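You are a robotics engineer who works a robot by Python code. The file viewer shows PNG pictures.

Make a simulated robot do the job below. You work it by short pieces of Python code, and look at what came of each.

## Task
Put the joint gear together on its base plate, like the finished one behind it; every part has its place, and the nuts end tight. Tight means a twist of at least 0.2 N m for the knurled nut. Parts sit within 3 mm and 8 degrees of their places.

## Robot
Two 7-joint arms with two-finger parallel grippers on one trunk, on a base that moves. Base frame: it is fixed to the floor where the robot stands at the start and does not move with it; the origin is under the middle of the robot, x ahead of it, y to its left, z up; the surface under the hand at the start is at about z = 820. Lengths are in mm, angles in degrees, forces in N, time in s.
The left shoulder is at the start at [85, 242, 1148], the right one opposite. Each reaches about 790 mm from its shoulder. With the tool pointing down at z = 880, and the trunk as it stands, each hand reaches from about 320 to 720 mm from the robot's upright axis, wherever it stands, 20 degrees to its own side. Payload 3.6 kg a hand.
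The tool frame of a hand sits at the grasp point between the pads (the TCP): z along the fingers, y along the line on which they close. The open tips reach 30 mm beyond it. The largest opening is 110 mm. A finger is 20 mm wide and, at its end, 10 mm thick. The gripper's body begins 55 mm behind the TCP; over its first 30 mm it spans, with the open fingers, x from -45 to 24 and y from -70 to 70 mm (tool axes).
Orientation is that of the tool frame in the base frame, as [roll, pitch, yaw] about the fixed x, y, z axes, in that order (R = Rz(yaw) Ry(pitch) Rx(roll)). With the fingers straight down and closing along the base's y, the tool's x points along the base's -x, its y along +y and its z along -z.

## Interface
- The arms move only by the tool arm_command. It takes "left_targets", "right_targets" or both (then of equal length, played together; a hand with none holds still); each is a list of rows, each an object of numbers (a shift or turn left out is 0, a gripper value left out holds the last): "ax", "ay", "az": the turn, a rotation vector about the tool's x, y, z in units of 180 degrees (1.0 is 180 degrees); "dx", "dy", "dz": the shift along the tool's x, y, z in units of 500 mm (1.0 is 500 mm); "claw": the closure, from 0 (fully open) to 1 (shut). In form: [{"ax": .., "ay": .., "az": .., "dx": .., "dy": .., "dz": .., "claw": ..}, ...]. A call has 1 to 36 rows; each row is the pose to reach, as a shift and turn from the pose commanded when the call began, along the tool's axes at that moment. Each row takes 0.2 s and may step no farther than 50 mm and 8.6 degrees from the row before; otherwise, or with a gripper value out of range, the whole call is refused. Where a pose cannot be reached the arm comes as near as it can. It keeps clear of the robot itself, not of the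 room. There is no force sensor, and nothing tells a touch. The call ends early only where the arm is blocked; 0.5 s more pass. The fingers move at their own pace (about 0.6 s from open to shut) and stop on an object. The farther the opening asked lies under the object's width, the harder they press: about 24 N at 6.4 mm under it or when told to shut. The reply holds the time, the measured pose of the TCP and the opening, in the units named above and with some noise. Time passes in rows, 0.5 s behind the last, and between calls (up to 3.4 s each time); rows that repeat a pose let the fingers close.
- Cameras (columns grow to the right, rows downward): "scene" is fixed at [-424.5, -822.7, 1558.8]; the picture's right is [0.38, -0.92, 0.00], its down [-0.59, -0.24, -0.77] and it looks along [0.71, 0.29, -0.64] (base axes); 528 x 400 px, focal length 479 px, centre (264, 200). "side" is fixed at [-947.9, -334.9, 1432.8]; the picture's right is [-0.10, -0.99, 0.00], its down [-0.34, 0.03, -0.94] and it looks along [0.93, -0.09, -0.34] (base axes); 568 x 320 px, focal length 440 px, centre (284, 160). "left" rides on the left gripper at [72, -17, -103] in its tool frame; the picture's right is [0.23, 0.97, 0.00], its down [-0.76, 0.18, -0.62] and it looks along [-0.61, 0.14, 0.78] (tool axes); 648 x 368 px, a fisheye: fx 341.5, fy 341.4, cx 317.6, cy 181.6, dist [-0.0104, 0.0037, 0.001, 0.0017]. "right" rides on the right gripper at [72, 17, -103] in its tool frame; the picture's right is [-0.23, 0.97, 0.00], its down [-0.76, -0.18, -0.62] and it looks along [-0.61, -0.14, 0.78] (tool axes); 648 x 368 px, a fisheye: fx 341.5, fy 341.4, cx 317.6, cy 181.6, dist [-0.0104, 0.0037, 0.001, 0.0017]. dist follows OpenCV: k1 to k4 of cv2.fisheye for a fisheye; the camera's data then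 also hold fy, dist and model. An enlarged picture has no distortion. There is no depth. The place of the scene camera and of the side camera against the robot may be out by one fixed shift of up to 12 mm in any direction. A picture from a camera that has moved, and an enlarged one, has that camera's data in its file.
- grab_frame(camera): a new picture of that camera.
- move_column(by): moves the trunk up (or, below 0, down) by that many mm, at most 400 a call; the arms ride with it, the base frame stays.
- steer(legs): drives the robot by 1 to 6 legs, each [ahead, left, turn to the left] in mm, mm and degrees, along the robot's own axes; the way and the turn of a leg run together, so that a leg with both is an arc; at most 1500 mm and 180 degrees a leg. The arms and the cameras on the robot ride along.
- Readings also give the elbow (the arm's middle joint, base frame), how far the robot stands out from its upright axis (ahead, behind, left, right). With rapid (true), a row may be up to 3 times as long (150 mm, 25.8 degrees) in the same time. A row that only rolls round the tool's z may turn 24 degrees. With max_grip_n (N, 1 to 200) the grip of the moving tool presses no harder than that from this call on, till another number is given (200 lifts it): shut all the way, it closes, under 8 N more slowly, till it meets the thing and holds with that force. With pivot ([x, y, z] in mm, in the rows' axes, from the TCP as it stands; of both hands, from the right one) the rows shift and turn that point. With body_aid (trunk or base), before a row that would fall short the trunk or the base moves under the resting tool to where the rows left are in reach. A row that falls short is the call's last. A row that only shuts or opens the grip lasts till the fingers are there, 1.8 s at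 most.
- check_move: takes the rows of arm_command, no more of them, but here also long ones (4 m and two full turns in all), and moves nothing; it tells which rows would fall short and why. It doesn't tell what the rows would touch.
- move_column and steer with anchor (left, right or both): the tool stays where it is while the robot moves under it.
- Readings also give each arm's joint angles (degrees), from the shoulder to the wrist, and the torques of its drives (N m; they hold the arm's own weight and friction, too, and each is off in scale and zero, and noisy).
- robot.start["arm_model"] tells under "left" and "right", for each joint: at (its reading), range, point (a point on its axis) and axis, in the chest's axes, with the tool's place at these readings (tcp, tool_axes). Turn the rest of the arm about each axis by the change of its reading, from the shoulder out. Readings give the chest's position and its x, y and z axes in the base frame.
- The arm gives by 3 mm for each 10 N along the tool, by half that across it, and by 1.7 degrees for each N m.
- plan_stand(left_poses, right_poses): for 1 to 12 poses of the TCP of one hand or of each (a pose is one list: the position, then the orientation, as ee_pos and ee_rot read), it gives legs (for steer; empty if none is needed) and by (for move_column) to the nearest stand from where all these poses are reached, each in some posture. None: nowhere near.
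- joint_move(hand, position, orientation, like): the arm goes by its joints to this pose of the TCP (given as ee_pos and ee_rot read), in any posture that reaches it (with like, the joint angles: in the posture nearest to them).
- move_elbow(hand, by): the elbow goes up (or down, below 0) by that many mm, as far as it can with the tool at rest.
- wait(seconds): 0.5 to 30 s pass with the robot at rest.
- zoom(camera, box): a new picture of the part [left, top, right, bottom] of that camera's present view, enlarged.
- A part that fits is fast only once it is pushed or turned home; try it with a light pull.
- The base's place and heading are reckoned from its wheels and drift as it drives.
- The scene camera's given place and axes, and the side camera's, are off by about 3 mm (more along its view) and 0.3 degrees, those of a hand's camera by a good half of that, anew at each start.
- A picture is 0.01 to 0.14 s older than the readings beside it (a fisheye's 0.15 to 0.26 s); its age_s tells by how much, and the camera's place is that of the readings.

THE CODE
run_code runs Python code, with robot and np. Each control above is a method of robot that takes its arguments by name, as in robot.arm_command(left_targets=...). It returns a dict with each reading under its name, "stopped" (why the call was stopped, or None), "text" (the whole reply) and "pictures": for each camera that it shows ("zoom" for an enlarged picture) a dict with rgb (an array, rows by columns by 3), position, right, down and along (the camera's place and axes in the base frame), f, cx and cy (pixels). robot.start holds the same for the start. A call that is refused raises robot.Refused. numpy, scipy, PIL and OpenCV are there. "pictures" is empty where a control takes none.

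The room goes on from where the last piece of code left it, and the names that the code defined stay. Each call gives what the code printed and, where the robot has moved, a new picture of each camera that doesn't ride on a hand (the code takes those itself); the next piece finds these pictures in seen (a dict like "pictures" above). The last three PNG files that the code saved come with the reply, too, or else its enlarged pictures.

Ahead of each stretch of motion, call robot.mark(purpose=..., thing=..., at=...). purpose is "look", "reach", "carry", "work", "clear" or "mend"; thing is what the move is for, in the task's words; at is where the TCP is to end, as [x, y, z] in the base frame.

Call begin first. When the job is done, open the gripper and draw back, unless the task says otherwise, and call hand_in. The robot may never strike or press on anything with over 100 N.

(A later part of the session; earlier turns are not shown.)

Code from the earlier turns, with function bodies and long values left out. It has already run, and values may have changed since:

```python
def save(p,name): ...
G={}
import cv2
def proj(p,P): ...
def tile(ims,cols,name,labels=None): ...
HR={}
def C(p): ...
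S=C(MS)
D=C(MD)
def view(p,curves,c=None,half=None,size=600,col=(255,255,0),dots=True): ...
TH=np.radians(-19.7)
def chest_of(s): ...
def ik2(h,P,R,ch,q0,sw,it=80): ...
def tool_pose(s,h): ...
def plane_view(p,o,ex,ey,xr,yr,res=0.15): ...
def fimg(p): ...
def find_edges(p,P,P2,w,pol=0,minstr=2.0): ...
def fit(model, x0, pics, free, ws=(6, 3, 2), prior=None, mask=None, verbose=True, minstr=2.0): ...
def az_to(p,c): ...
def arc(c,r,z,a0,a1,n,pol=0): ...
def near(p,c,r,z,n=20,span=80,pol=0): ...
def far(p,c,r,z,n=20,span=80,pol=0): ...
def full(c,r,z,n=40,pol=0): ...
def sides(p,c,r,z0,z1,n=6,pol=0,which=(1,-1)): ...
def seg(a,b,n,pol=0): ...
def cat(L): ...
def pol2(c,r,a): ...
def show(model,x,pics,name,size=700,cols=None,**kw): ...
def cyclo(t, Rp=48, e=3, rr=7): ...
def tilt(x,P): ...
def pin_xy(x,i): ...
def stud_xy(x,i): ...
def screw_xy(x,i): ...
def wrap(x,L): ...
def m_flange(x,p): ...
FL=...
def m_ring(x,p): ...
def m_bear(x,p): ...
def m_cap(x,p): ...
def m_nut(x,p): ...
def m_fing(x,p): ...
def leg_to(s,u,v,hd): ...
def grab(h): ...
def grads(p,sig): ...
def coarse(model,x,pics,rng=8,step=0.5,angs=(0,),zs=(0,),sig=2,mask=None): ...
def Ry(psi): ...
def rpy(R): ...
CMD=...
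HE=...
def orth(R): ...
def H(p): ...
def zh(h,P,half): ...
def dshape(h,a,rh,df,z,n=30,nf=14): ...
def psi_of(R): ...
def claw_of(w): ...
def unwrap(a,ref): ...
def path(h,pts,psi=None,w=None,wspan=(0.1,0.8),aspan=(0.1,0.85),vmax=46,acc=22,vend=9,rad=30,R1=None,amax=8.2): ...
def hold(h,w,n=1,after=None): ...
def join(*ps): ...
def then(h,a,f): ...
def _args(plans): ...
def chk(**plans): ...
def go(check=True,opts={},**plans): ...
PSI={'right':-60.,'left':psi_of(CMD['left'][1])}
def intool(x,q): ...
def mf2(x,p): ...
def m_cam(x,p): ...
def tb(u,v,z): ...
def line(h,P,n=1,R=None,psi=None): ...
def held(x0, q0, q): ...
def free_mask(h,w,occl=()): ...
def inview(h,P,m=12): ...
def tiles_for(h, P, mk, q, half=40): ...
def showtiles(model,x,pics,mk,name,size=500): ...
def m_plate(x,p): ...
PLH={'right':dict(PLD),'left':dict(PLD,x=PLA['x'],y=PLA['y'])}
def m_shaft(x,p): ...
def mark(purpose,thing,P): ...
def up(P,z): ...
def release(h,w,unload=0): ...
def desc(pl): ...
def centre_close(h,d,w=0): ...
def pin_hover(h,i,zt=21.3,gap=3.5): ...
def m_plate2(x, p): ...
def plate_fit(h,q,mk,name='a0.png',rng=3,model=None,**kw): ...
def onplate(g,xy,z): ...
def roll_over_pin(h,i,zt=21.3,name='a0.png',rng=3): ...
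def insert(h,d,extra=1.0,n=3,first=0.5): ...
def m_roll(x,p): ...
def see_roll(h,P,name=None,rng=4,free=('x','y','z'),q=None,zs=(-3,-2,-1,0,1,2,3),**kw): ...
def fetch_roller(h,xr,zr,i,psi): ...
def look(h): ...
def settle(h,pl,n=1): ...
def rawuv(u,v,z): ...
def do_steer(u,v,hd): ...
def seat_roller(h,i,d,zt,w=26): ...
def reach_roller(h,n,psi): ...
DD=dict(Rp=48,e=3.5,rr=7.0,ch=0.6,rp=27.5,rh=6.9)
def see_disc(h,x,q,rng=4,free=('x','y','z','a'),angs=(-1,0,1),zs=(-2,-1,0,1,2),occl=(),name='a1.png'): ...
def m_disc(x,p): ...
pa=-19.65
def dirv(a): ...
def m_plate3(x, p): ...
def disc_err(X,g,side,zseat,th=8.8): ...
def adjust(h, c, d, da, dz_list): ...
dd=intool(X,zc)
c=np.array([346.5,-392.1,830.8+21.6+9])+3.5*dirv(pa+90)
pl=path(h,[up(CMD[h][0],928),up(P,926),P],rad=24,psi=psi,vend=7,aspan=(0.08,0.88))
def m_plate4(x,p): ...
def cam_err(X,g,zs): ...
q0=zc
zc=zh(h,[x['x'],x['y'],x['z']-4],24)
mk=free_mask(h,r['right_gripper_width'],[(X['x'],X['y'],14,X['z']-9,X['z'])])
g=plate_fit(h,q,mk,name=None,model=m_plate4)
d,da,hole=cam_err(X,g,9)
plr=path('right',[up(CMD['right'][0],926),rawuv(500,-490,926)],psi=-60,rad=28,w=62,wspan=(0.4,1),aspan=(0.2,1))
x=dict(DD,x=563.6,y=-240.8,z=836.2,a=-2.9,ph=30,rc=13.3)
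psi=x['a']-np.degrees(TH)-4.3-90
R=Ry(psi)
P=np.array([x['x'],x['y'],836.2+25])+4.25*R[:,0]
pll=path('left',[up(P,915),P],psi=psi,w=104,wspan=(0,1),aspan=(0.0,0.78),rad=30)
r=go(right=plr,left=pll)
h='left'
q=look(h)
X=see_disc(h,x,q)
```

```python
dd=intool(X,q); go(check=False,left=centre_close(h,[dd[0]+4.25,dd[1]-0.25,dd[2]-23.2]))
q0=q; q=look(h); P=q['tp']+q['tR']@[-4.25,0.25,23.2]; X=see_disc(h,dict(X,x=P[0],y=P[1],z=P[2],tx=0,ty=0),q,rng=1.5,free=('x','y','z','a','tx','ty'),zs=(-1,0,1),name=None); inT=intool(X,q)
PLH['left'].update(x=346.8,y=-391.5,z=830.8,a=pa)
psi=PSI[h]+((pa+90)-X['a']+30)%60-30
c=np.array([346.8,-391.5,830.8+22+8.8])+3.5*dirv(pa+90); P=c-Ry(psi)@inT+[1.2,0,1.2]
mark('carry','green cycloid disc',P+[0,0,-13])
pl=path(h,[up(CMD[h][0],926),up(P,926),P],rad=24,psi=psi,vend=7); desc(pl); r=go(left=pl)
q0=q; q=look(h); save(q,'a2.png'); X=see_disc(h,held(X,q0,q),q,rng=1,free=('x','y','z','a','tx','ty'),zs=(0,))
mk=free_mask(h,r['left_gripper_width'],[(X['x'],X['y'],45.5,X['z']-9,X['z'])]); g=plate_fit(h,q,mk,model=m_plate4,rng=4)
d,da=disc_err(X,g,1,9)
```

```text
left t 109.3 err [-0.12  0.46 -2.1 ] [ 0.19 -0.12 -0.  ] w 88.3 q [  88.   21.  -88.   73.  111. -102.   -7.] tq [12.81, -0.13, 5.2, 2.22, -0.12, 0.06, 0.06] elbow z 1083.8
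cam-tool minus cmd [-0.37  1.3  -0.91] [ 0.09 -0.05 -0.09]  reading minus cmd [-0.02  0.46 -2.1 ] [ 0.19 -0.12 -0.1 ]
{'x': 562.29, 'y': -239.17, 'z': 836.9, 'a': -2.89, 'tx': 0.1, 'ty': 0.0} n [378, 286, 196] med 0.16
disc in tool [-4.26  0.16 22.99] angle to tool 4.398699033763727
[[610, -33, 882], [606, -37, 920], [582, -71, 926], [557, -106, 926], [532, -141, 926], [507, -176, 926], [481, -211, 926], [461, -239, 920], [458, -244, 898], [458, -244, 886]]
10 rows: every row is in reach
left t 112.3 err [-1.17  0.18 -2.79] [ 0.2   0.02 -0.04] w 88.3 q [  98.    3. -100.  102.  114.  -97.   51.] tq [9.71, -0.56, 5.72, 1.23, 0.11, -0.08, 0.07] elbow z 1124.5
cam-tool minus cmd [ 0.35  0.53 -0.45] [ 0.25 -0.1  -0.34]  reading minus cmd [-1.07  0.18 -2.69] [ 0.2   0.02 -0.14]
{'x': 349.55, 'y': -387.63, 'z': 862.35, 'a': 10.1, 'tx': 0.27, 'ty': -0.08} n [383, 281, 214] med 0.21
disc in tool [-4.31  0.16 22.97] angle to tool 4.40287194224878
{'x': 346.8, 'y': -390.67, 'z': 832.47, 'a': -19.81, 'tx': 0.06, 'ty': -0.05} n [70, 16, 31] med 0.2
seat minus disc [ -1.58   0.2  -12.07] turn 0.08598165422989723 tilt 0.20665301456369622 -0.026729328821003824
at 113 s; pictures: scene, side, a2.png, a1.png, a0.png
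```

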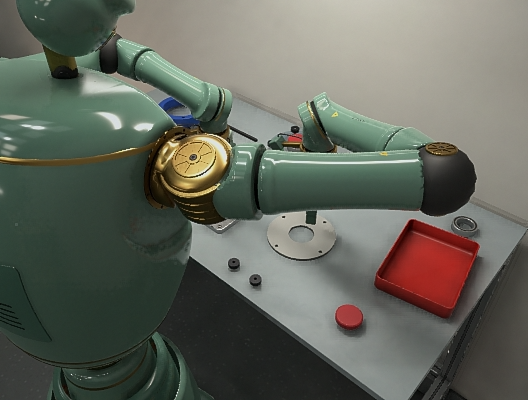

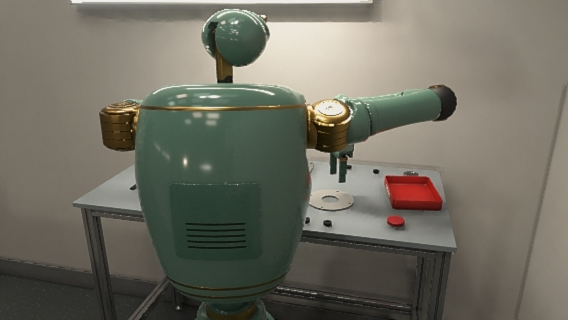

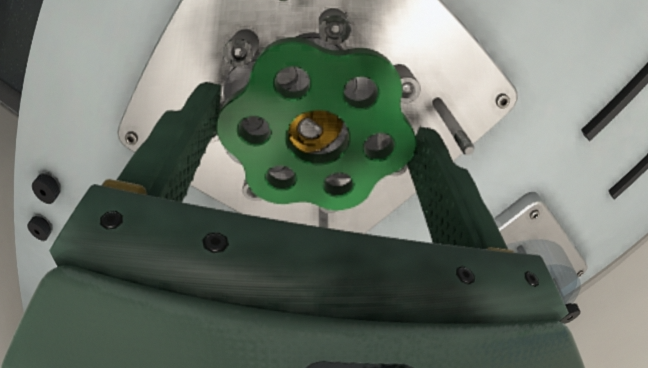

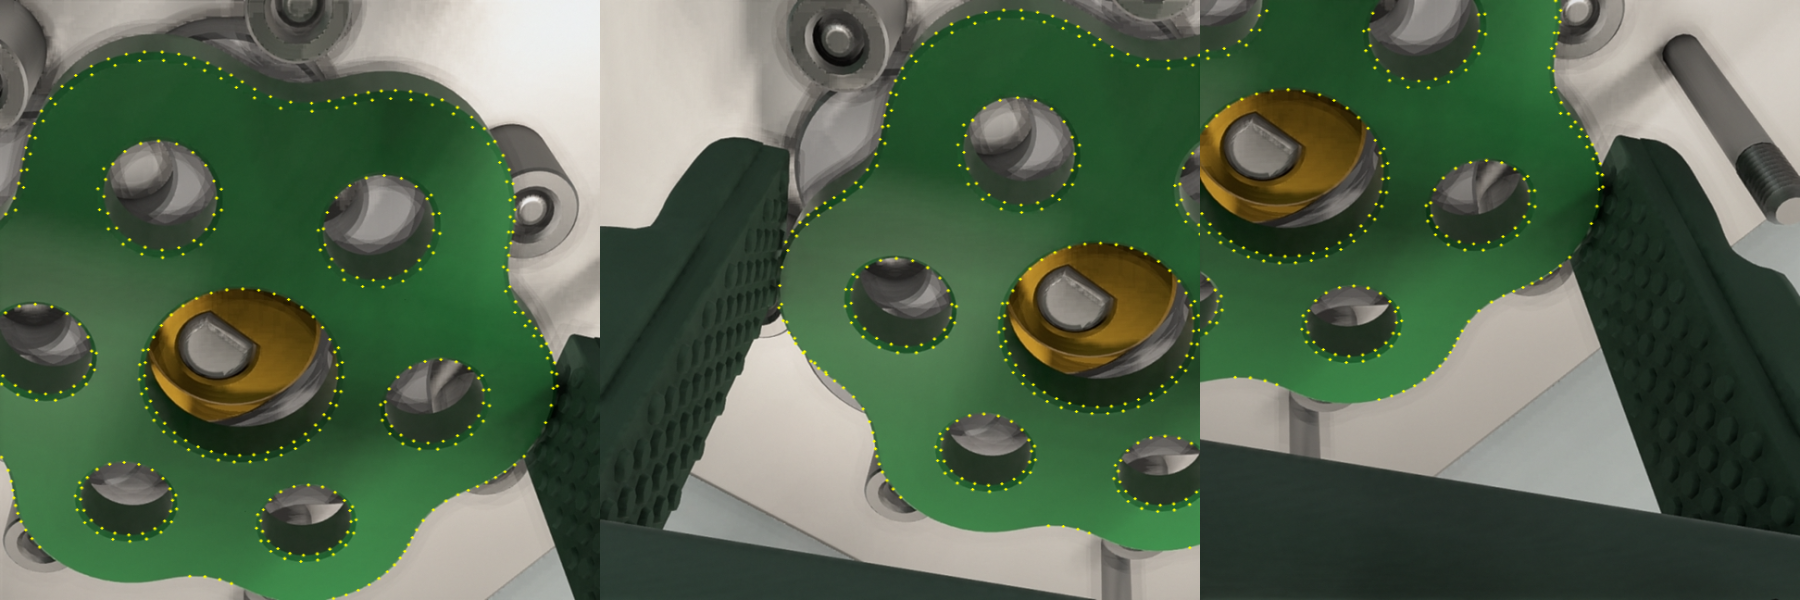

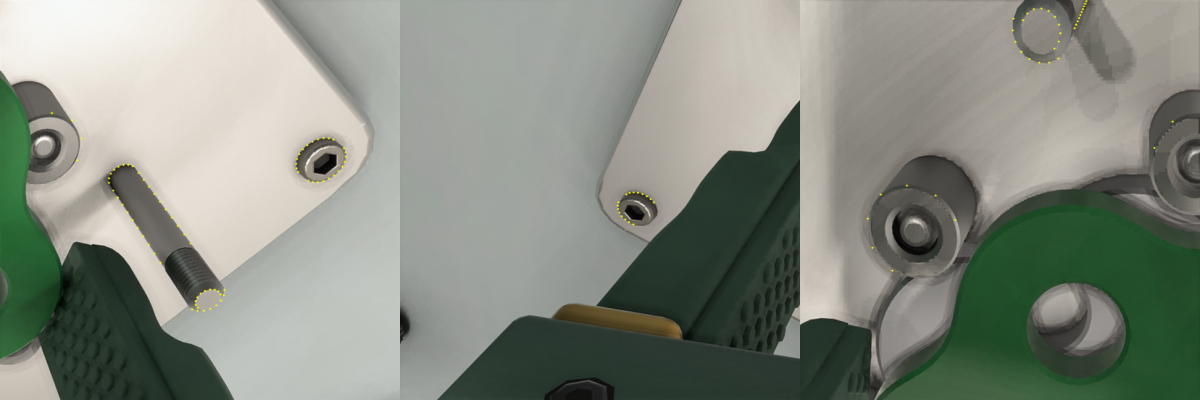

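```python
c=np.array([X['x'],X['y'],0])-up(q['tp'],0)
r=go(left=adjust(h,c,d,da,[-1.0,-3,-6.5,-10,d[2]-0.9]))
q0=q; q=look(h); X=see_disc(h,held(X,q0,q),q,rng=1,free=('x','y','z','a','tx','ty'),angs=(-1,0,1),zs=(-1,0,1))
mk=free_mask(h,r['left_gripper_width'],[(X['x'],X['y'],45.5,X['z']-9,X['z'])]); g=plate_fit(h,q,mk,name=None,model=m_plate4)
d,da=disc_err(X,g,1,9)
```

```text
5 rows: every row is in reach
left t 113.9 err [ 0.22 -0.22 -1.21] [ 0.19  0.12 -0.23] w 88.3 q [  96.    3. -101.  102.  112.  -96.   50.] tq [9.44, -0.5, 4.88, 1.09, -0.16, -0.06, 0.12] elbow z 1117.5
cam-tool minus cmd [ 0.33  1.18 -0.5 ] [ 0.15  0.03 -0.32]  reading minus cmd [ 0.02 -0.12 -1.21] [ 0.19  0.12 -0.23]
{'x': 347.9, 'y': -386.83, 'z': 849.28, 'a': 10.22, 'tx': 0.11, 'ty': 0.07} n [385, 284, 215] med 0.21
disc in tool [-4.32  0.16 23.02] angle to tool 4.413852764256369
{'x': 346.84, 'y': -390.3, 'z': 831.36, 'a': -19.74, 'tx': 0.06, 'ty': 0.05} n [76, 31, 12, 27] med 0.23
seat minus disc [ 0.14 -0.2  -0.12] turn 0.04351070789236644 tilt 0.05380825184452313 0.017768097007639122
at 114 s; pictures: scene, side, a1.png
```

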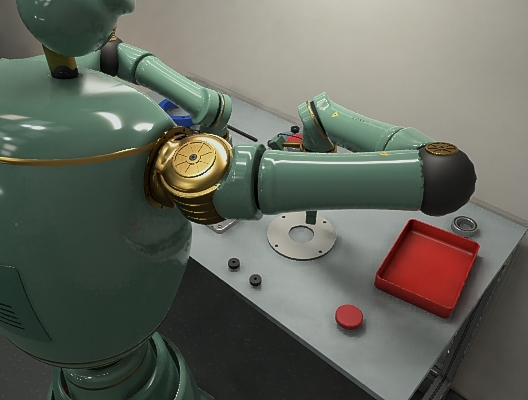

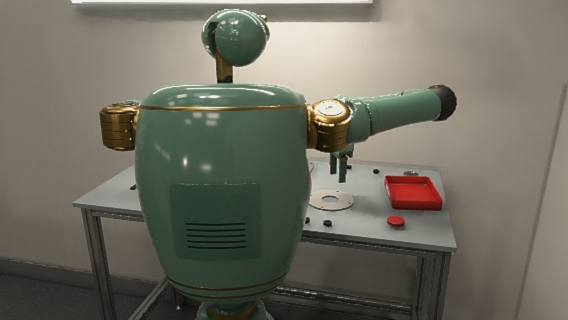

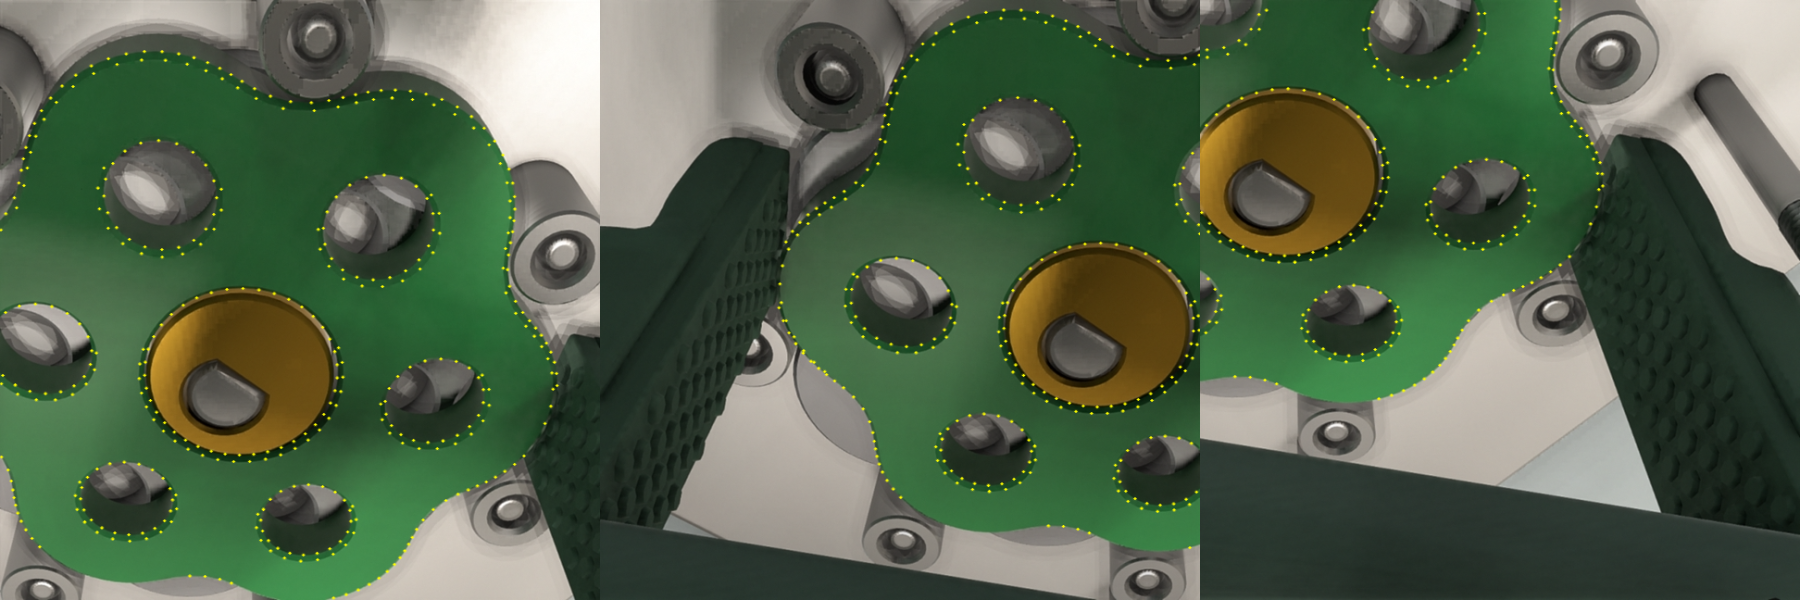

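```python
def m_fpins(x,p):
    c=(x['x'],x['y']);L=[]
    for i in range(6):
        q_=pol2(c,x['rp'],x['a']+60*i); L+=[sides(p,q_,x['rpin'],x['zb']+2,x['zb']+14,14),near(p,q_,x['rpin']-0.5,x['zb']+0.5,9,70)]
    return wrap(x,L)
def fmask(p,P):
    ok=np.ones(len(P),bool)
    for zz in (835.0,843):
        t=(zz-p['position'][2])/(P[:,2]-p['position'][2]); I=p['position']+t[:,None]*(P-p['position']); ok&=np.hypot(I[:,0]-FL['x'],I[:,1]-FL['y'])>36.3
    if p['cam']=='side': ok&=proj(p,P)[:,0]>89
    return ok
pics=[S,D,C(HR['flange'])]
for ps in [pics,pics[:1],pics[1:2],pics[2:]]:
    y=fit(m_fpins,dict(x=FL['x'],y=FL['y'],z=860,a=25.7,rp=27.5,rpin=3.1,zb=819.5),ps,['a','rpin'] if len(ps)==1 else ['a','rpin','rp','zb'],ws=(3,2,2),mask=fmask,minstr=1.5)
    if len(ps)==3: FPIN=y
ims=[]
for p in pics:
    p2=dict(p); p2['rgb']=(255*(p['rgb']/255.)**0.55).astype('uint8'); P=m_fpins(FPIN,p)[0]; ims.append(view(p2,[P[fmask(p,P)]],c=[FL['x'],FL['y'],832],half=45,size=650))
tile(ims,3,'a0.png')
```

```text
{'a': 26.86, 'rpin': 3.1, 'rp': 27.38, 'zb': 819.24} n [60, 70, 36] med 0.19
{'a': 26.79, 'rpin': 3.13} n [57] med 0.41
{'a': 26.84, 'rpin': 3.18} n [67] med 0.12
{'a': 26.95, 'rpin': 3.06} n [36] med 0.18
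at 114 s; pictures: a0.png
```

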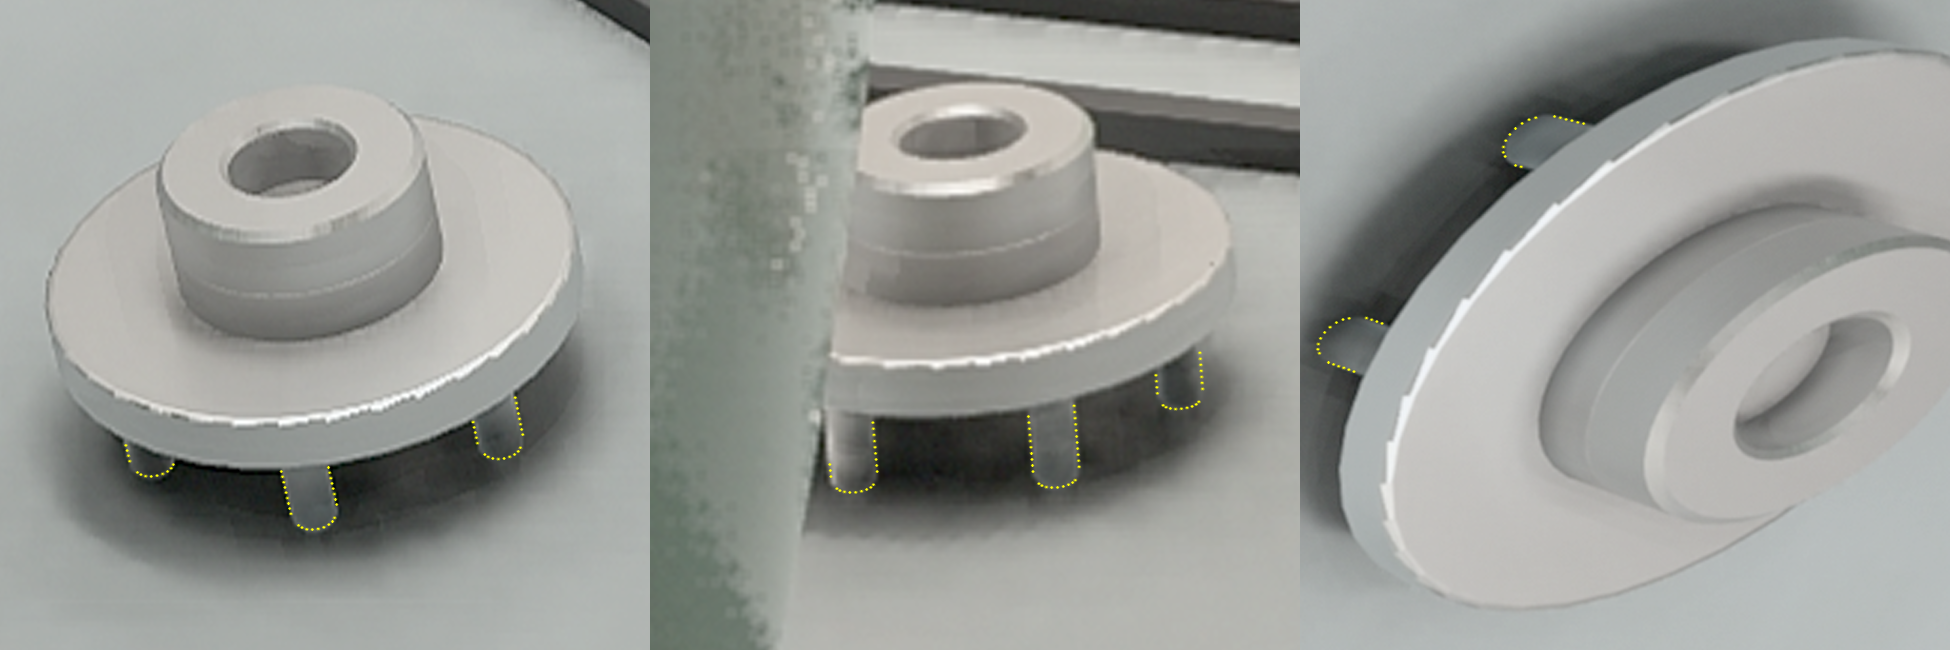

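```python
mark('clear','green cycloid disc',up(CMD[h][0],900)); go(check=False,left=release(h,94))
x=dict(FL,x=FL['x']+4.3,y=FL['y']+1.0,z=860.2)
P=np.array([x['x']+0.5,x['y'],860.2+17+1.2]); mark('reach','output flange',P)
pl=path(h,[up(CMD[h][0],926),up(P,926),P],rad=24,psi=-45,w=52,wspan=(0.3,1),aspan=(0.2,0.85)); desc(pl); r=go(left=pl)
def m_flange(x,p):
    c=(x['x'],x['y']);z=x['z'];zf=z-x['hh'];c1=x['c1'];c2=x['c2'];c3=x['c3']
    L=[full(c,x['rh'],z-c1,48),near(p,c,x['rh']-c1,z,24,110),full(c,x['rb'],z-c2,24),far(p,c,x['rb']+c2,z,16,110),near(p,c,x['rh0'],zf,24,70),near(p,c,x['rf'],zf-c3,60,150),near(p,c,x['rf']-c3,zf,40,90),near(p,c,x['rf'],zf-x['tf']+c3,30,60)]
    return wrap(x,L)
q=look(h); save(q,'a0.png'); x.update(c1=1.0,c2=0.8,c3=0.6,rh=17.8,rh0=18,rb=8,rf=35.5,hh=17.5,tf=8.5); z=zh(h,[x['x'],x['y'],848],46)
mk=free_mask(h,r['left_gripper_width']+2); x=coarse(m_flange,x,[z],4,0.2,zs=(-2,-1,0,1,2),mask=mk)
x=fit(m_flange,x,[z],['x','y','z','rh','rb','hh','rh0'],ws=(5,3),mask=mk); X=fit(m_flange,x,[z],['x','y','z','rh','rb','hh','rh0','c1','c2','c3','tf'],ws=(3,2),mask=mk,minstr=1); print(intool(X,z))
P=m_flange(X,z)[0]; tile([view(z,[P[mk(z,P)]],size=1100)],1,'a1.png')
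```

```text
left t 115.0 err [ 0.82 -0.02 -2.31] [ 0.19  0.12 -0.13] w 94.0 q [  96.    3. -101.  102.  112.  -96.   50.] tq [9.52, -0.51, 5.01, 1.34, 0.07, -0.02, 0.09] elbow z 1114.7
[[456, -244, 893], [450, -232, 924], [433, -194, 926], [416, -156, 926], [398, -118, 926], [381, -80, 926], [368, -51, 916], [366, -48, 892], [366, -48, 878]]
9 rows: every row is in reach
left t 117.2 err [-0.1   0.88 -3.2 ] [ 0.09  0.04 -0.2 ] w 51.8 q [  99.   44. -108.  136.  104.  -93.   62.] tq [7.88, 0.31, 3.95, 2.37, -0.05, 0.01, 0.16] elbow z 1132.2
cam-tool minus cmd [-0.69  0.25 -0.56] [ 0.08  0.09 -0.38]  reading minus cmd [-0.1   0.68 -2.9 ] [ 0.09  0.04 -0.2 ]
{'x': 326.72, 'y': -169.27, 'z': 863.49, 'rh': 17.75, 'rb': 8.36, 'hh': 18.57, 'rh0': 17.66} n [222] med 0.43
{'x': 326.64, 'y': -169.16, 'z': 863.67, 'rh': 17.83, 'rb': 8.21, 'hh': 18.32, 'rh0': 17.67, 'c1': 1.15, 'c2': 0.99, 'c3': 0.84, 'tf': 8.54} n [228] med 0.2
[ 0.08 -1.23 14.18]
at 118 s; pictures: scene, side, a0.png, a1.png
```

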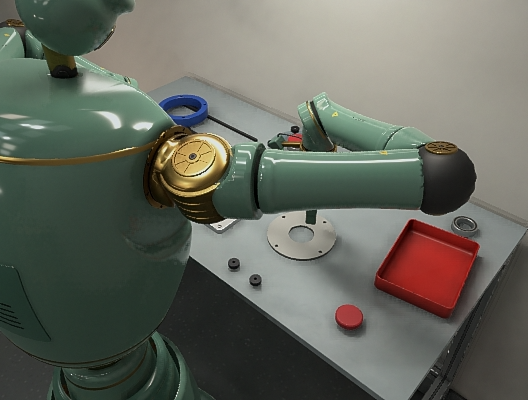

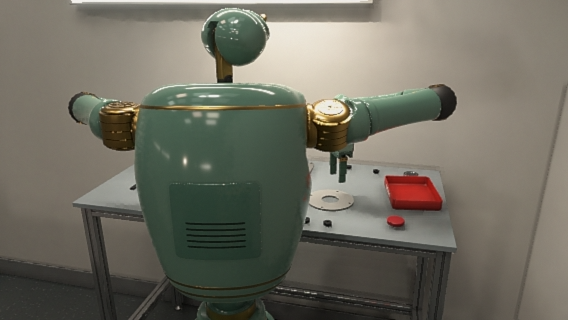

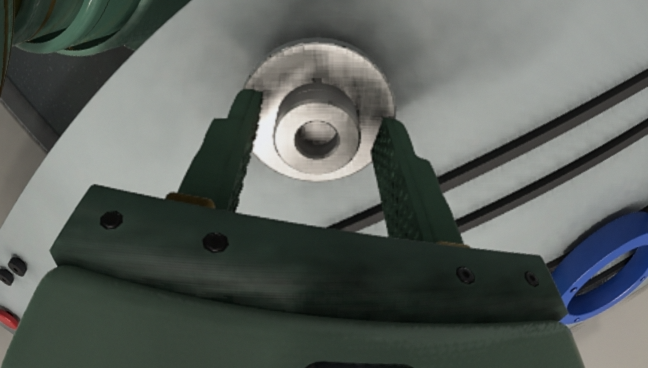

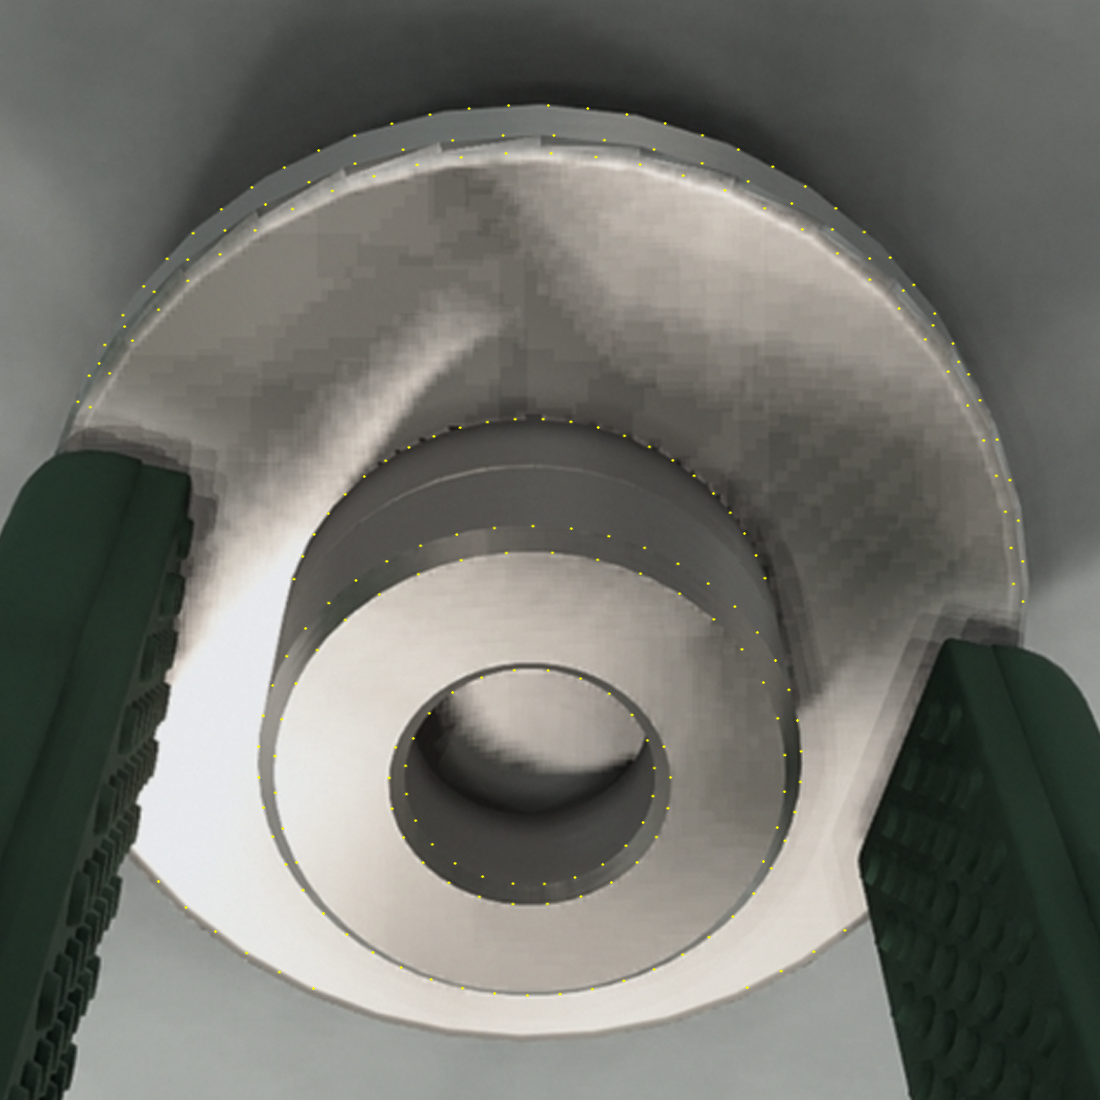

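```python
pics=[S,D,C(HR['flange'])]; ratios={k_:X[k_]/X['rf'] for k_ in ['rh','rb','hh','rh0','c1','c2','c3','tf']}
def m_fl_s(x,p): return m_flange(dict(x,**{k_:v*x['rf'] for k_,v in ratios.items()}),p)
ms=lambda p,P:(proj(p,P)[:,0]>105) if p['cam']=='side' else np.ones(len(P),bool)
for ps in [pics,pics[:1],pics[2:]]:
    y=fit(m_fl_s,dict(x=FL['x'],y=FL['y'],z=861.3,rf=35.6),ps,['x','y','z','rf'] if len(ps)==3 else ['x','y','rf'],ws=(2,1.5,1.5),mask=ms,minstr=1.5)
    if len(ps)==3: y3=y
tile([view(p,[m_fl_s(y3,p)[0]],size=650) for p in pics],3,'a0.png')
```

```text
{'x': 323.63, 'y': -169.94, 'z': 861.25, 'rf': 35.51} n [258, 177, 248] med 0.6
{'x': 323.1, 'y': -170.37, 'rf': 35.43} n [259] med 0.37
{'x': 323.72, 'y': -169.86, 'rf': 35.59} n [250] med 0.44
at 118 s; pictures: a0.png
```

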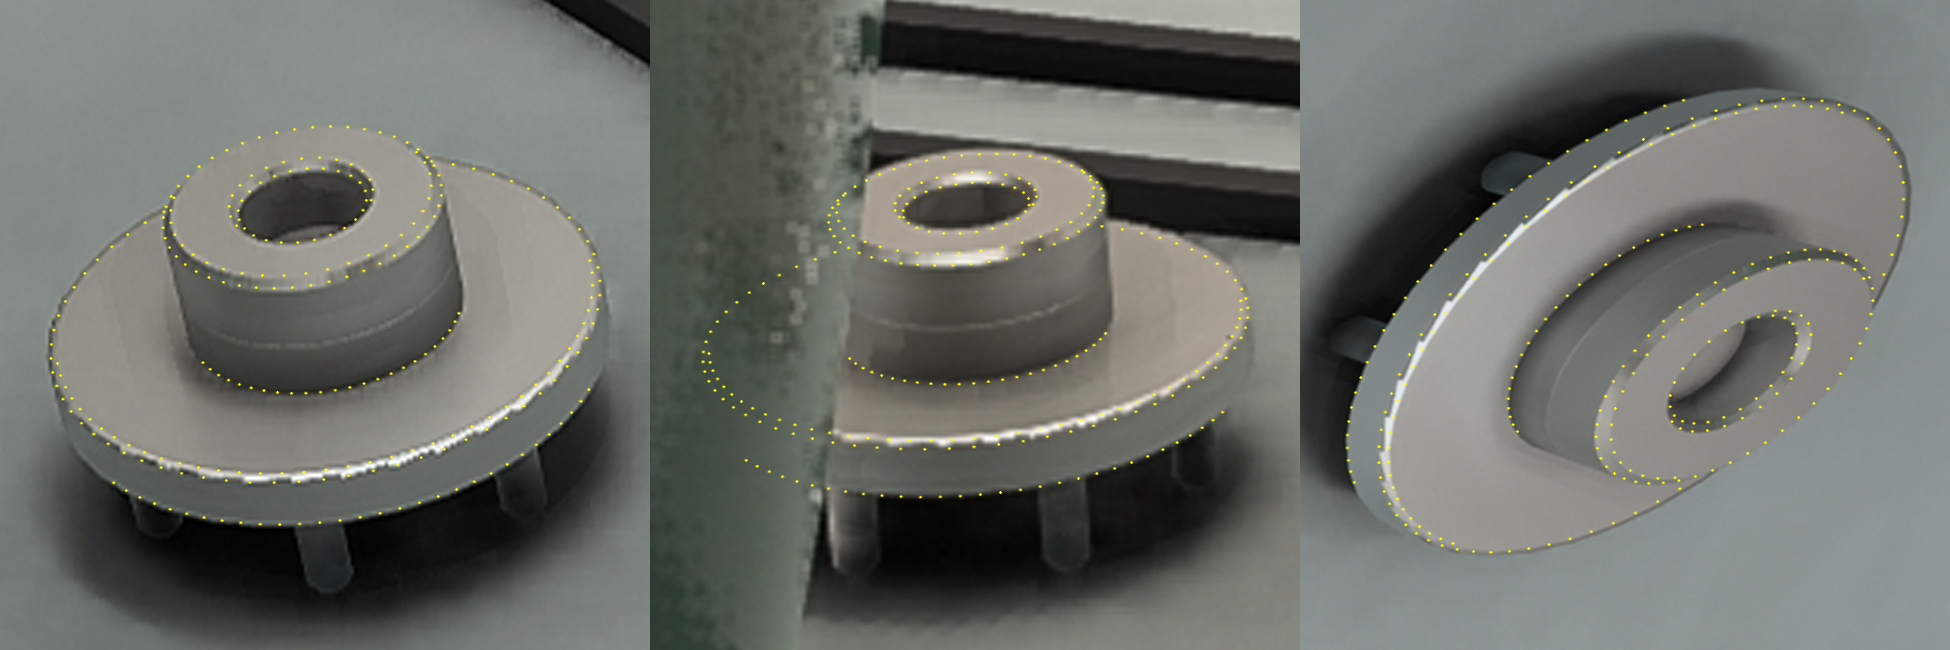

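```python
dd=intool(X,z); z_before=z; X_before=dict(X); q_before=q
go(check=False,left=centre_close(h,[dd[0],dd[1]-0.2,0]))
psi=PSI[h]-16.56; P=np.array([346.8,-390.8,830.8+21.8+42.1+dd[2]])+[0.2,-0.6,1.6]
mark('carry','output flange',P+[0,0,-19])
pl=path(h,[up(CMD[h][0],946),up(P,946),P],rad=20,psi=psi,vend=7); desc(pl); r=go(left=pl)
q=look(h); save(q,'a2.png'); P=q['tp']+q['tR']@[0,0.2,dd[2]]; x=dict(X,x=P[0],y=P[1],z=P[2]); z=zh(h,[x['x'],x['y'],x['z']-12],46)
mk=free_mask(h,r['left_gripper_width']+2); x=coarse(m_flange,x,[z],2,0.1,zs=(-1,0,1),mask=mk); X=fit(m_flange,dict(x,tx=0,ty=0),[z],['x','y','z','tx','ty'],ws=(3,2,2),mask=mk,minstr=1); print(intool(X,z))
P=m_flange(X,z)[0]; tile([view(z,[P[mk(z,P)]],size=900)],1,'a1.png')
mk=free_mask(h,r['left_gripper_width'],[(X['x'],X['y'],36.5,X['z']-27,X['z']-18)]); g=plate_fit(h,q,mk,model=m_plate4,rng=4)
def fl_err(X,g):
    b=tilt(X,np.array([[X['x'],X['y'],X['z']-42.1]]))[0]; d=onplate(g,(g['x'],g['y']),18-15.3)-b; print('seat minus flange',d,'tilt',X['tx']-g['tx'],X['ty']-g['ty']); return d
d=fl_err(X,g)
def yaw_of(q): return np.degrees(np.arctan2(q['tR'][1,0],q['tR'][0,0]))
print('turn done',yaw_of(q)-yaw_of(q_before))
```

```text
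left t 118.8 err [ 0.03 -0.48 -2.6 ] [ 0.18 -0.14 -0.2 ] w 35.7 q [ 100.   44. -108.  137.  104.  -94.   63.] tq [7.26, -0.12, 4.13, 1.62, 0.01, -0.02, 0.05] elbow z 1135.1
[[365, -49, 900], [367, -52, 939], [384, -90, 946], [403, -130, 946], [421, -170, 946], [439, -210, 946], [455, -243, 944], [459, -252, 923], [459, -252, 910]]
9 rows: every row is in reach
left t 121.2 err [-0.6  -0.5  -2.98] [ 0.2   0.03 -0.04] w 35.7 q [ 103.    2. -100.  102.  119.  -96.   54.] tq [9.68, 1.13, 5.64, 0.14, 0.09, -0.03, 0.05] elbow z 1148.7
cam-tool minus cmd [-0.34  1.54 -1.61] [ 0.23 -0.1  -0.02]  reading minus cmd [-0.5  -0.5  -2.98] [ 0.2   0.03 -0.04]
{'x': 346.67, 'y': -389.57, 'z': 894.23, 'tx': 0.25, 'ty': -0.24} n [229] med 0.25
[ 0.23  0.03 14.64]
{'x': 346.81, 'y': -389.23, 'z': 831.74, 'a': -19.61, 'tx': 0.02, 'ty': -0.01} n [83, 80, 15, 40, 17] med 0.16
seat minus flange [ -0.04   0.15 -17.69] tilt 0.22835226726691407 -0.22937545405776877
turn done -16.19714919719054
at 122 s; pictures: scene, side, a2.png, a1.png, a0.png
```

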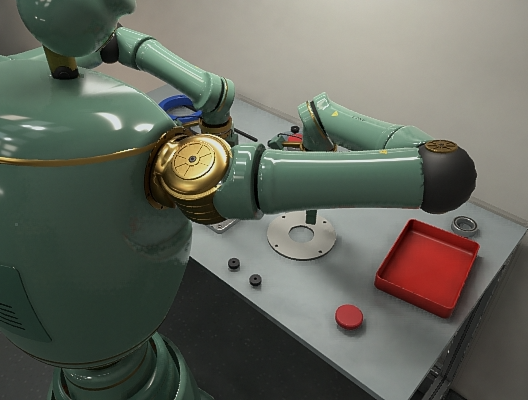

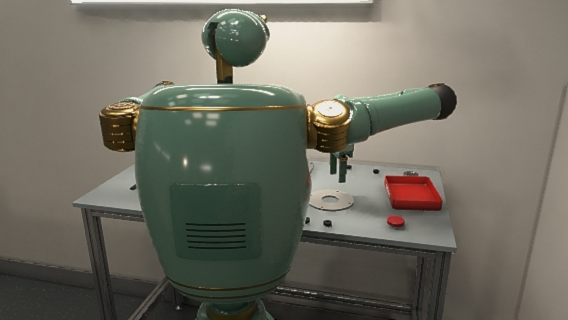

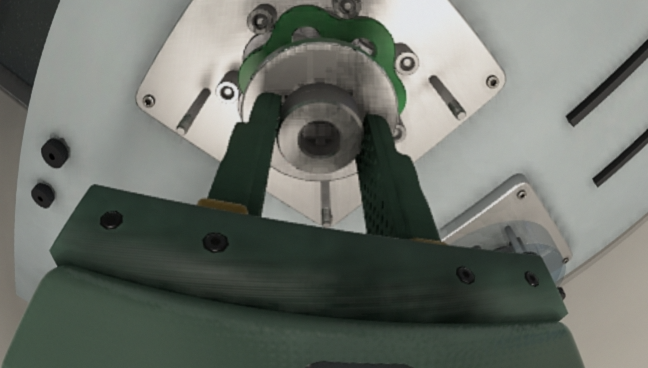

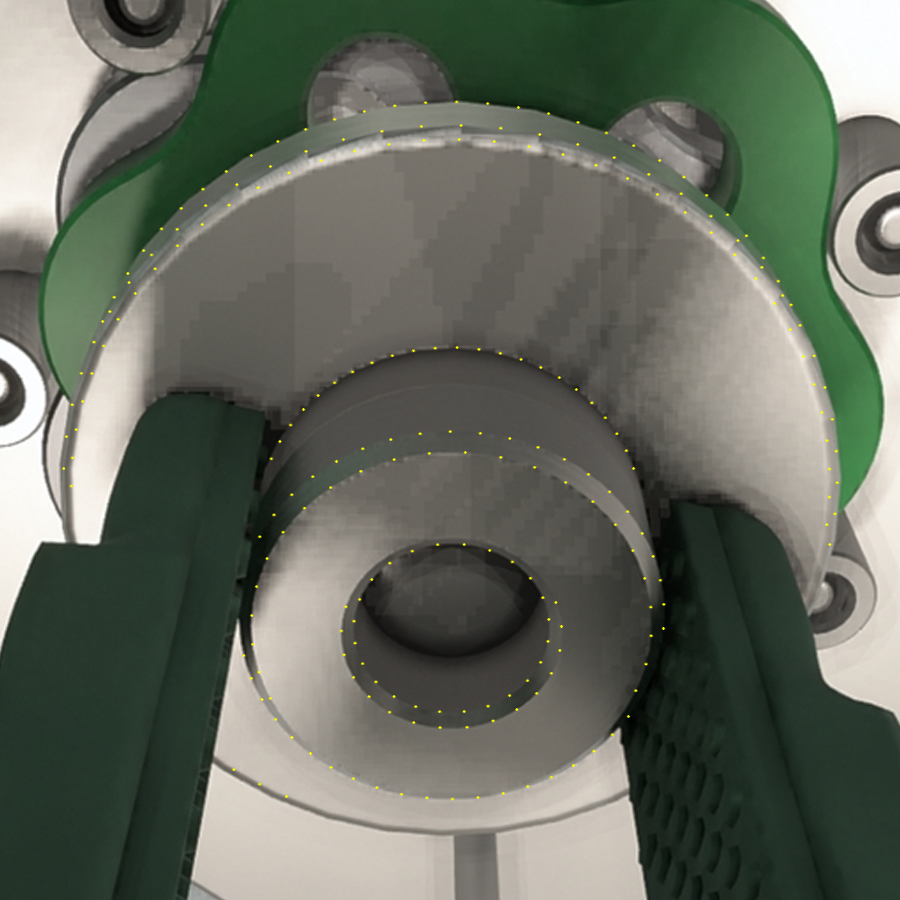

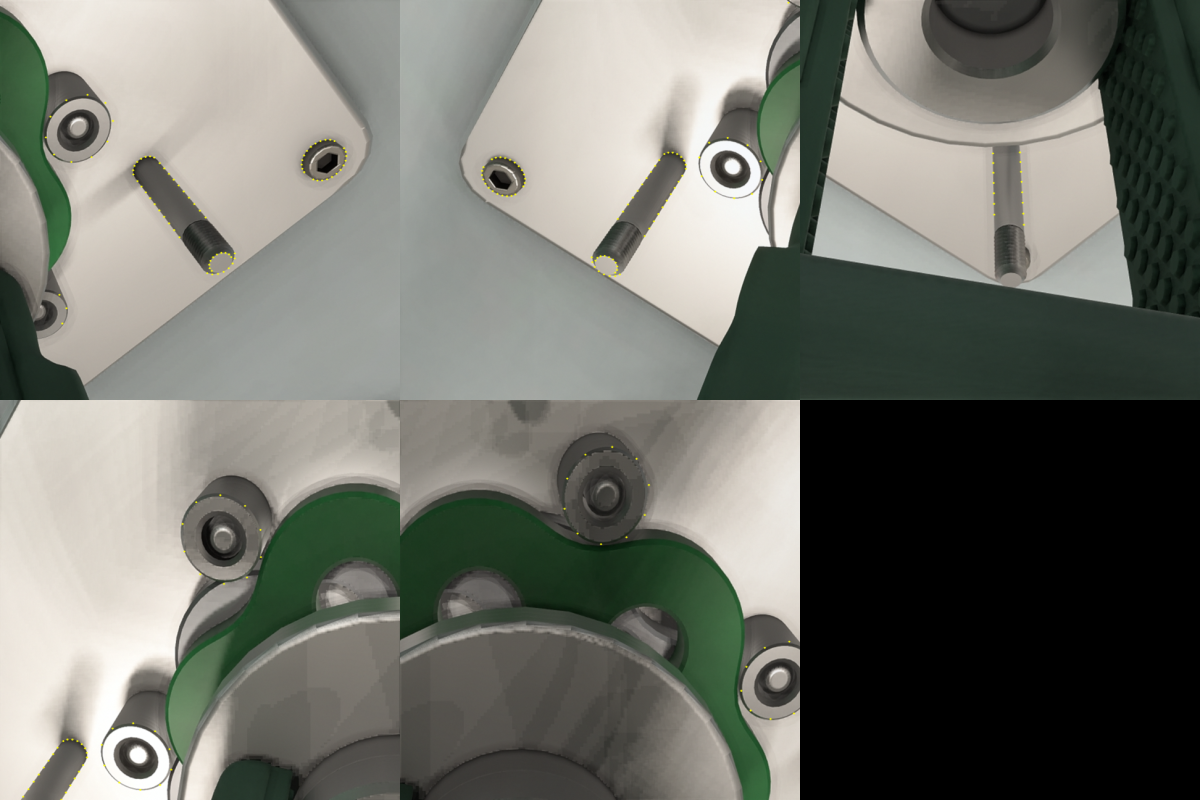

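```python
def polar(p,X,r0,r1,zz,a0,a1):
    A,Rr=np.meshgrid(np.radians(np.arange(a0,a1,0.05)),np.arange(r1,r0,-0.03))
    P=np.c_[X['x']+Rr.ravel()*np.cos(A.ravel()),X['y']+Rr.ravel()*np.sin(A.ravel()),np.full(A.size,zz)]; uv=proj(p,P).astype(np.float32)
    return cv2.remap(p['rgb'],uv[:,0].reshape(A.shape),uv[:,1].reshape(A.shape),cv2.INTER_CUBIC)
z2=zh(h,[*pol2((X['x'],X['y']),30,yaw_of(q)),X['z']-18],30)
ims=[]
for p,x_,qq in [(z_before,X_before,q_before),(z2,X,q)]:
    a=yaw_of(qq); im=polar(p,x_,33.5,38.5,x_['z']-x_['hh']-0.4,a-40,a+40)
    for k_ in range(0,81,5): cv2.line(im,(k_*20,0),(k_*20,12),(255,255,0),1)
    ims.append(im)
tile(ims,1,'a0.png')
```

```text
at 122 s; pictures: a0.png
```

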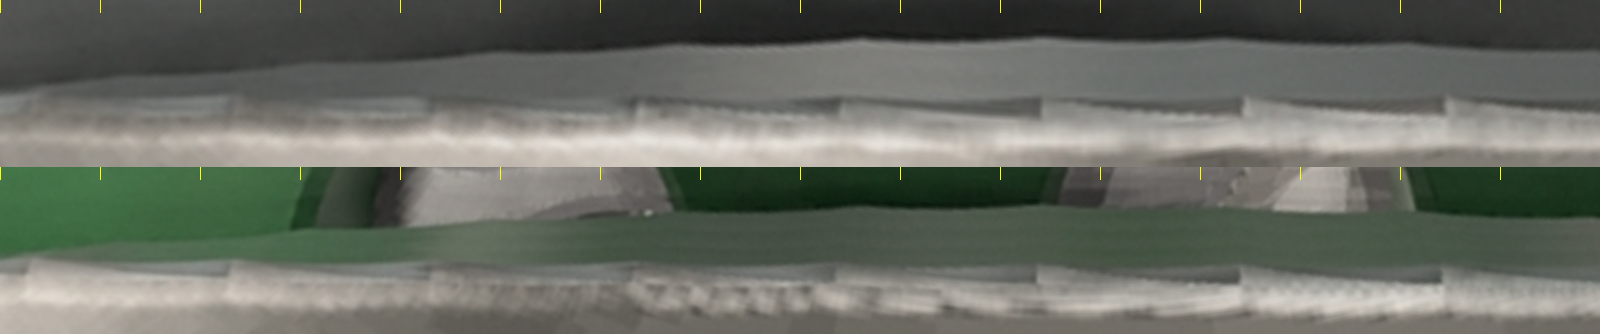

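```python
r=go(left=adjust(h,np.zeros(3),d,-0.1,[-2.5,-6,-10,-13,-16,d[2]-0.8]))
q0=q; q=look(h); x=held(X,q0,q); z=zh(h,[x['x'],x['y'],x['z']-12],46)
mk=free_mask(h,r['left_gripper_width']+2); x=coarse(m_flange,x,[z],1,0.1,zs=(-2,-1,0,1),mask=mk); X=fit(m_flange,x,[z],['x','y','z','tx','ty'],ws=(3,2,2),mask=mk,minstr=1); print(intool(X,z))
P=m_flange(X,z)[0]; tile([view(z,[P[mk(z,P)]],size=800)],1,'a1.png')
mk=free_mask(h,r['left_gripper_width'],[(X['x'],X['y'],36.5,X['z']-27,X['z']-18)]); g=plate_fit(h,q,mk,name=None,model=m_plate4); d=fl_err(X,g)
```

```text
6 rows: every row is in reach
left t 123.1 err [-0.36 -1.45 -0.38] [0.2  0.03 0.06] w 35.7 q [  99.    2. -101.  101.  116.  -96.   53.] tq [9.14, -0.44, 5.34, 0.58, 0.05, 0.14, 0.07] elbow z 1133.4
cam-tool minus cmd [ 0.06 -0.45 -2.46] [ 0.17 -0.05  0.04]  reading minus cmd [-0.46 -1.05 -0.48] [0.08 0.11 0.16]
{'x': 347.06, 'y': -391.4, 'z': 874.96, 'tx': 0.14, 'ty': -0.24} n [231] med 0.31
[ 0.25  0.06 14.57]
{'x': 346.93, 'y': -391.27, 'z': 830.07, 'a': -19.64, 'tx': -0.07, 'ty': 0.03} n [79, 78, 21, 23, 25] med 0.16
seat minus flange [-0.3   0.03 -0.09] tilt 0.21033639953338648 -0.2751241428372755
at 124 s; pictures: scene, side, a1.png
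```

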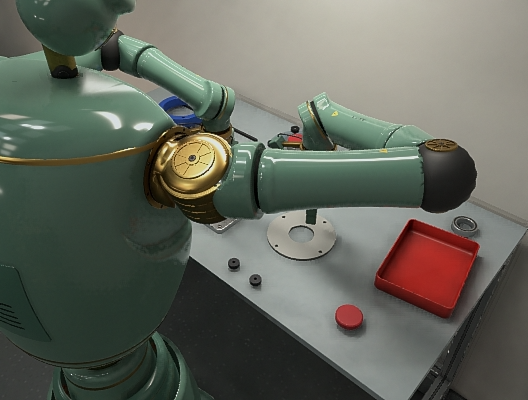

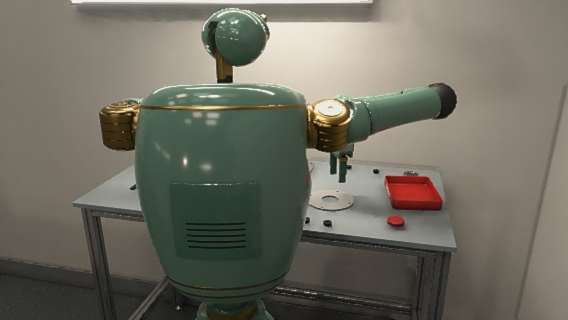

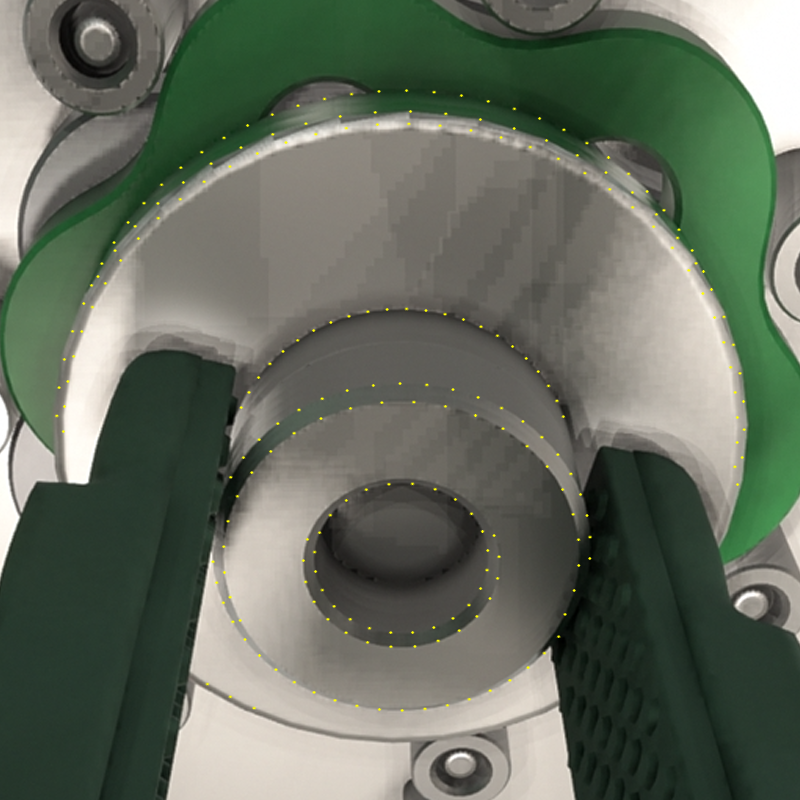

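```python
def simcam(h,P,psi):
    R=Ry(psi); e=HE[h]; p=dict(G[h]); p['position']=P+R@e['t']; p['right'],p['down'],p['along']=e['R']@R.T; p['tp']=P; p['tR']=R; return p
def ann_mask(p,P,c,ri,ro,z0,z1):
    ok=np.ones(len(P),bool)
    for zz in np.linspace(z0,z1,12):
        t=(zz-p['position'][2])/(P[:,2]-p['position'][2]); I=p['position']+t[:,None]*(P-p['position']); rr=np.hypot(I[:,0]-c[0],I[:,1]-c[1]); ok&=~((rr>ri)&(rr<ro)&(t<0.999))
    return ok
def vis(p,P,h,w):
    uv=proj(p,P); return (uv[:,0]>6)&(uv[:,0]<642)&(uv[:,1]>6)&(uv[:,1]<362)&free_mask(h,w)(p,P)
g0=PLH['left']; c=np.array([g0['x'],g0['y']]); zt=830.8+49+27.5
for psi in range(-110,41,10):
    p=simcam('left',np.r_[c,zt+22],psi)
    holes=np.array([np.r_[stud_xy(g0,i),zt] for i in range(4)]); sc_=np.array([np.r_[screw_xy(g0,i),833] for i in range(4)]); st=np.array([np.r_[stud_xy(g0,i),835] for i in range(4)])
    am=lambda P:ann_mask(p,P,c,55,76,zt-28,zt)
    print(psi,'holes',vis(p,holes,'left',91).astype(int),'screws',(vis(p,sc_,'left',91)&am(sc_)).astype(int),'stud feet',(vis(p,st,'left',91)&am(st)).astype(int))
```

```text
-110 holes [1 1 0 0] screws [0 0 0 0] stud feet [0 0 1 1]
-100 holes [1 1 0 1] screws [0 0 0 0] stud feet [0 0 1 1]
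-90 holes [1 0 0 0] screws [0 0 0 0] stud feet [0 0 1 1]
-80 holes [1 0 0 0] screws [1 0 0 0] stud feet [0 0 1 1]
-70 holes [1 0 0 0] screws [0 0 0 0] stud feet [0 0 0 1]
-60 holes [1 0 0 0] screws [0 0 0 0] stud feet [1 0 0 1]
-50 holes [1 0 0 0] screws [0 0 0 0] stud feet [1 0 0 1]
-40 holes [0 0 1 0] screws [0 0 1 0] stud feet [1 0 0 1]
-30 holes [0 0 1 0] screws [0 0 0 0] stud feet [1 0 0 1]
-20 holes [0 1 1 0] screws [0 0 0 0] stud feet [1 0 0 1]
-10 holes [1 1 1 0] screws [0 0 0 0] stud feet [1 0 0 1]
0 holes [0 1 0 0] screws [0 0 0 0] stud feet [1 0 0 1]
10 holes [0 1 0 0] screws [0 1 0 0] stud feet [1 0 0 1]
20 holes [0 1 0 0] screws [0 0 0 0] stud feet [1 0 0 0]
30 holes [0 1 0 0] screws [0 0 0 0] stud feet [1 1 0 0]
40 holes [0 1 0 0] screws [0 0 0 0] stud feet [1 1 0 0]
at 124 s; pictures: none, as the robot has not moved
```

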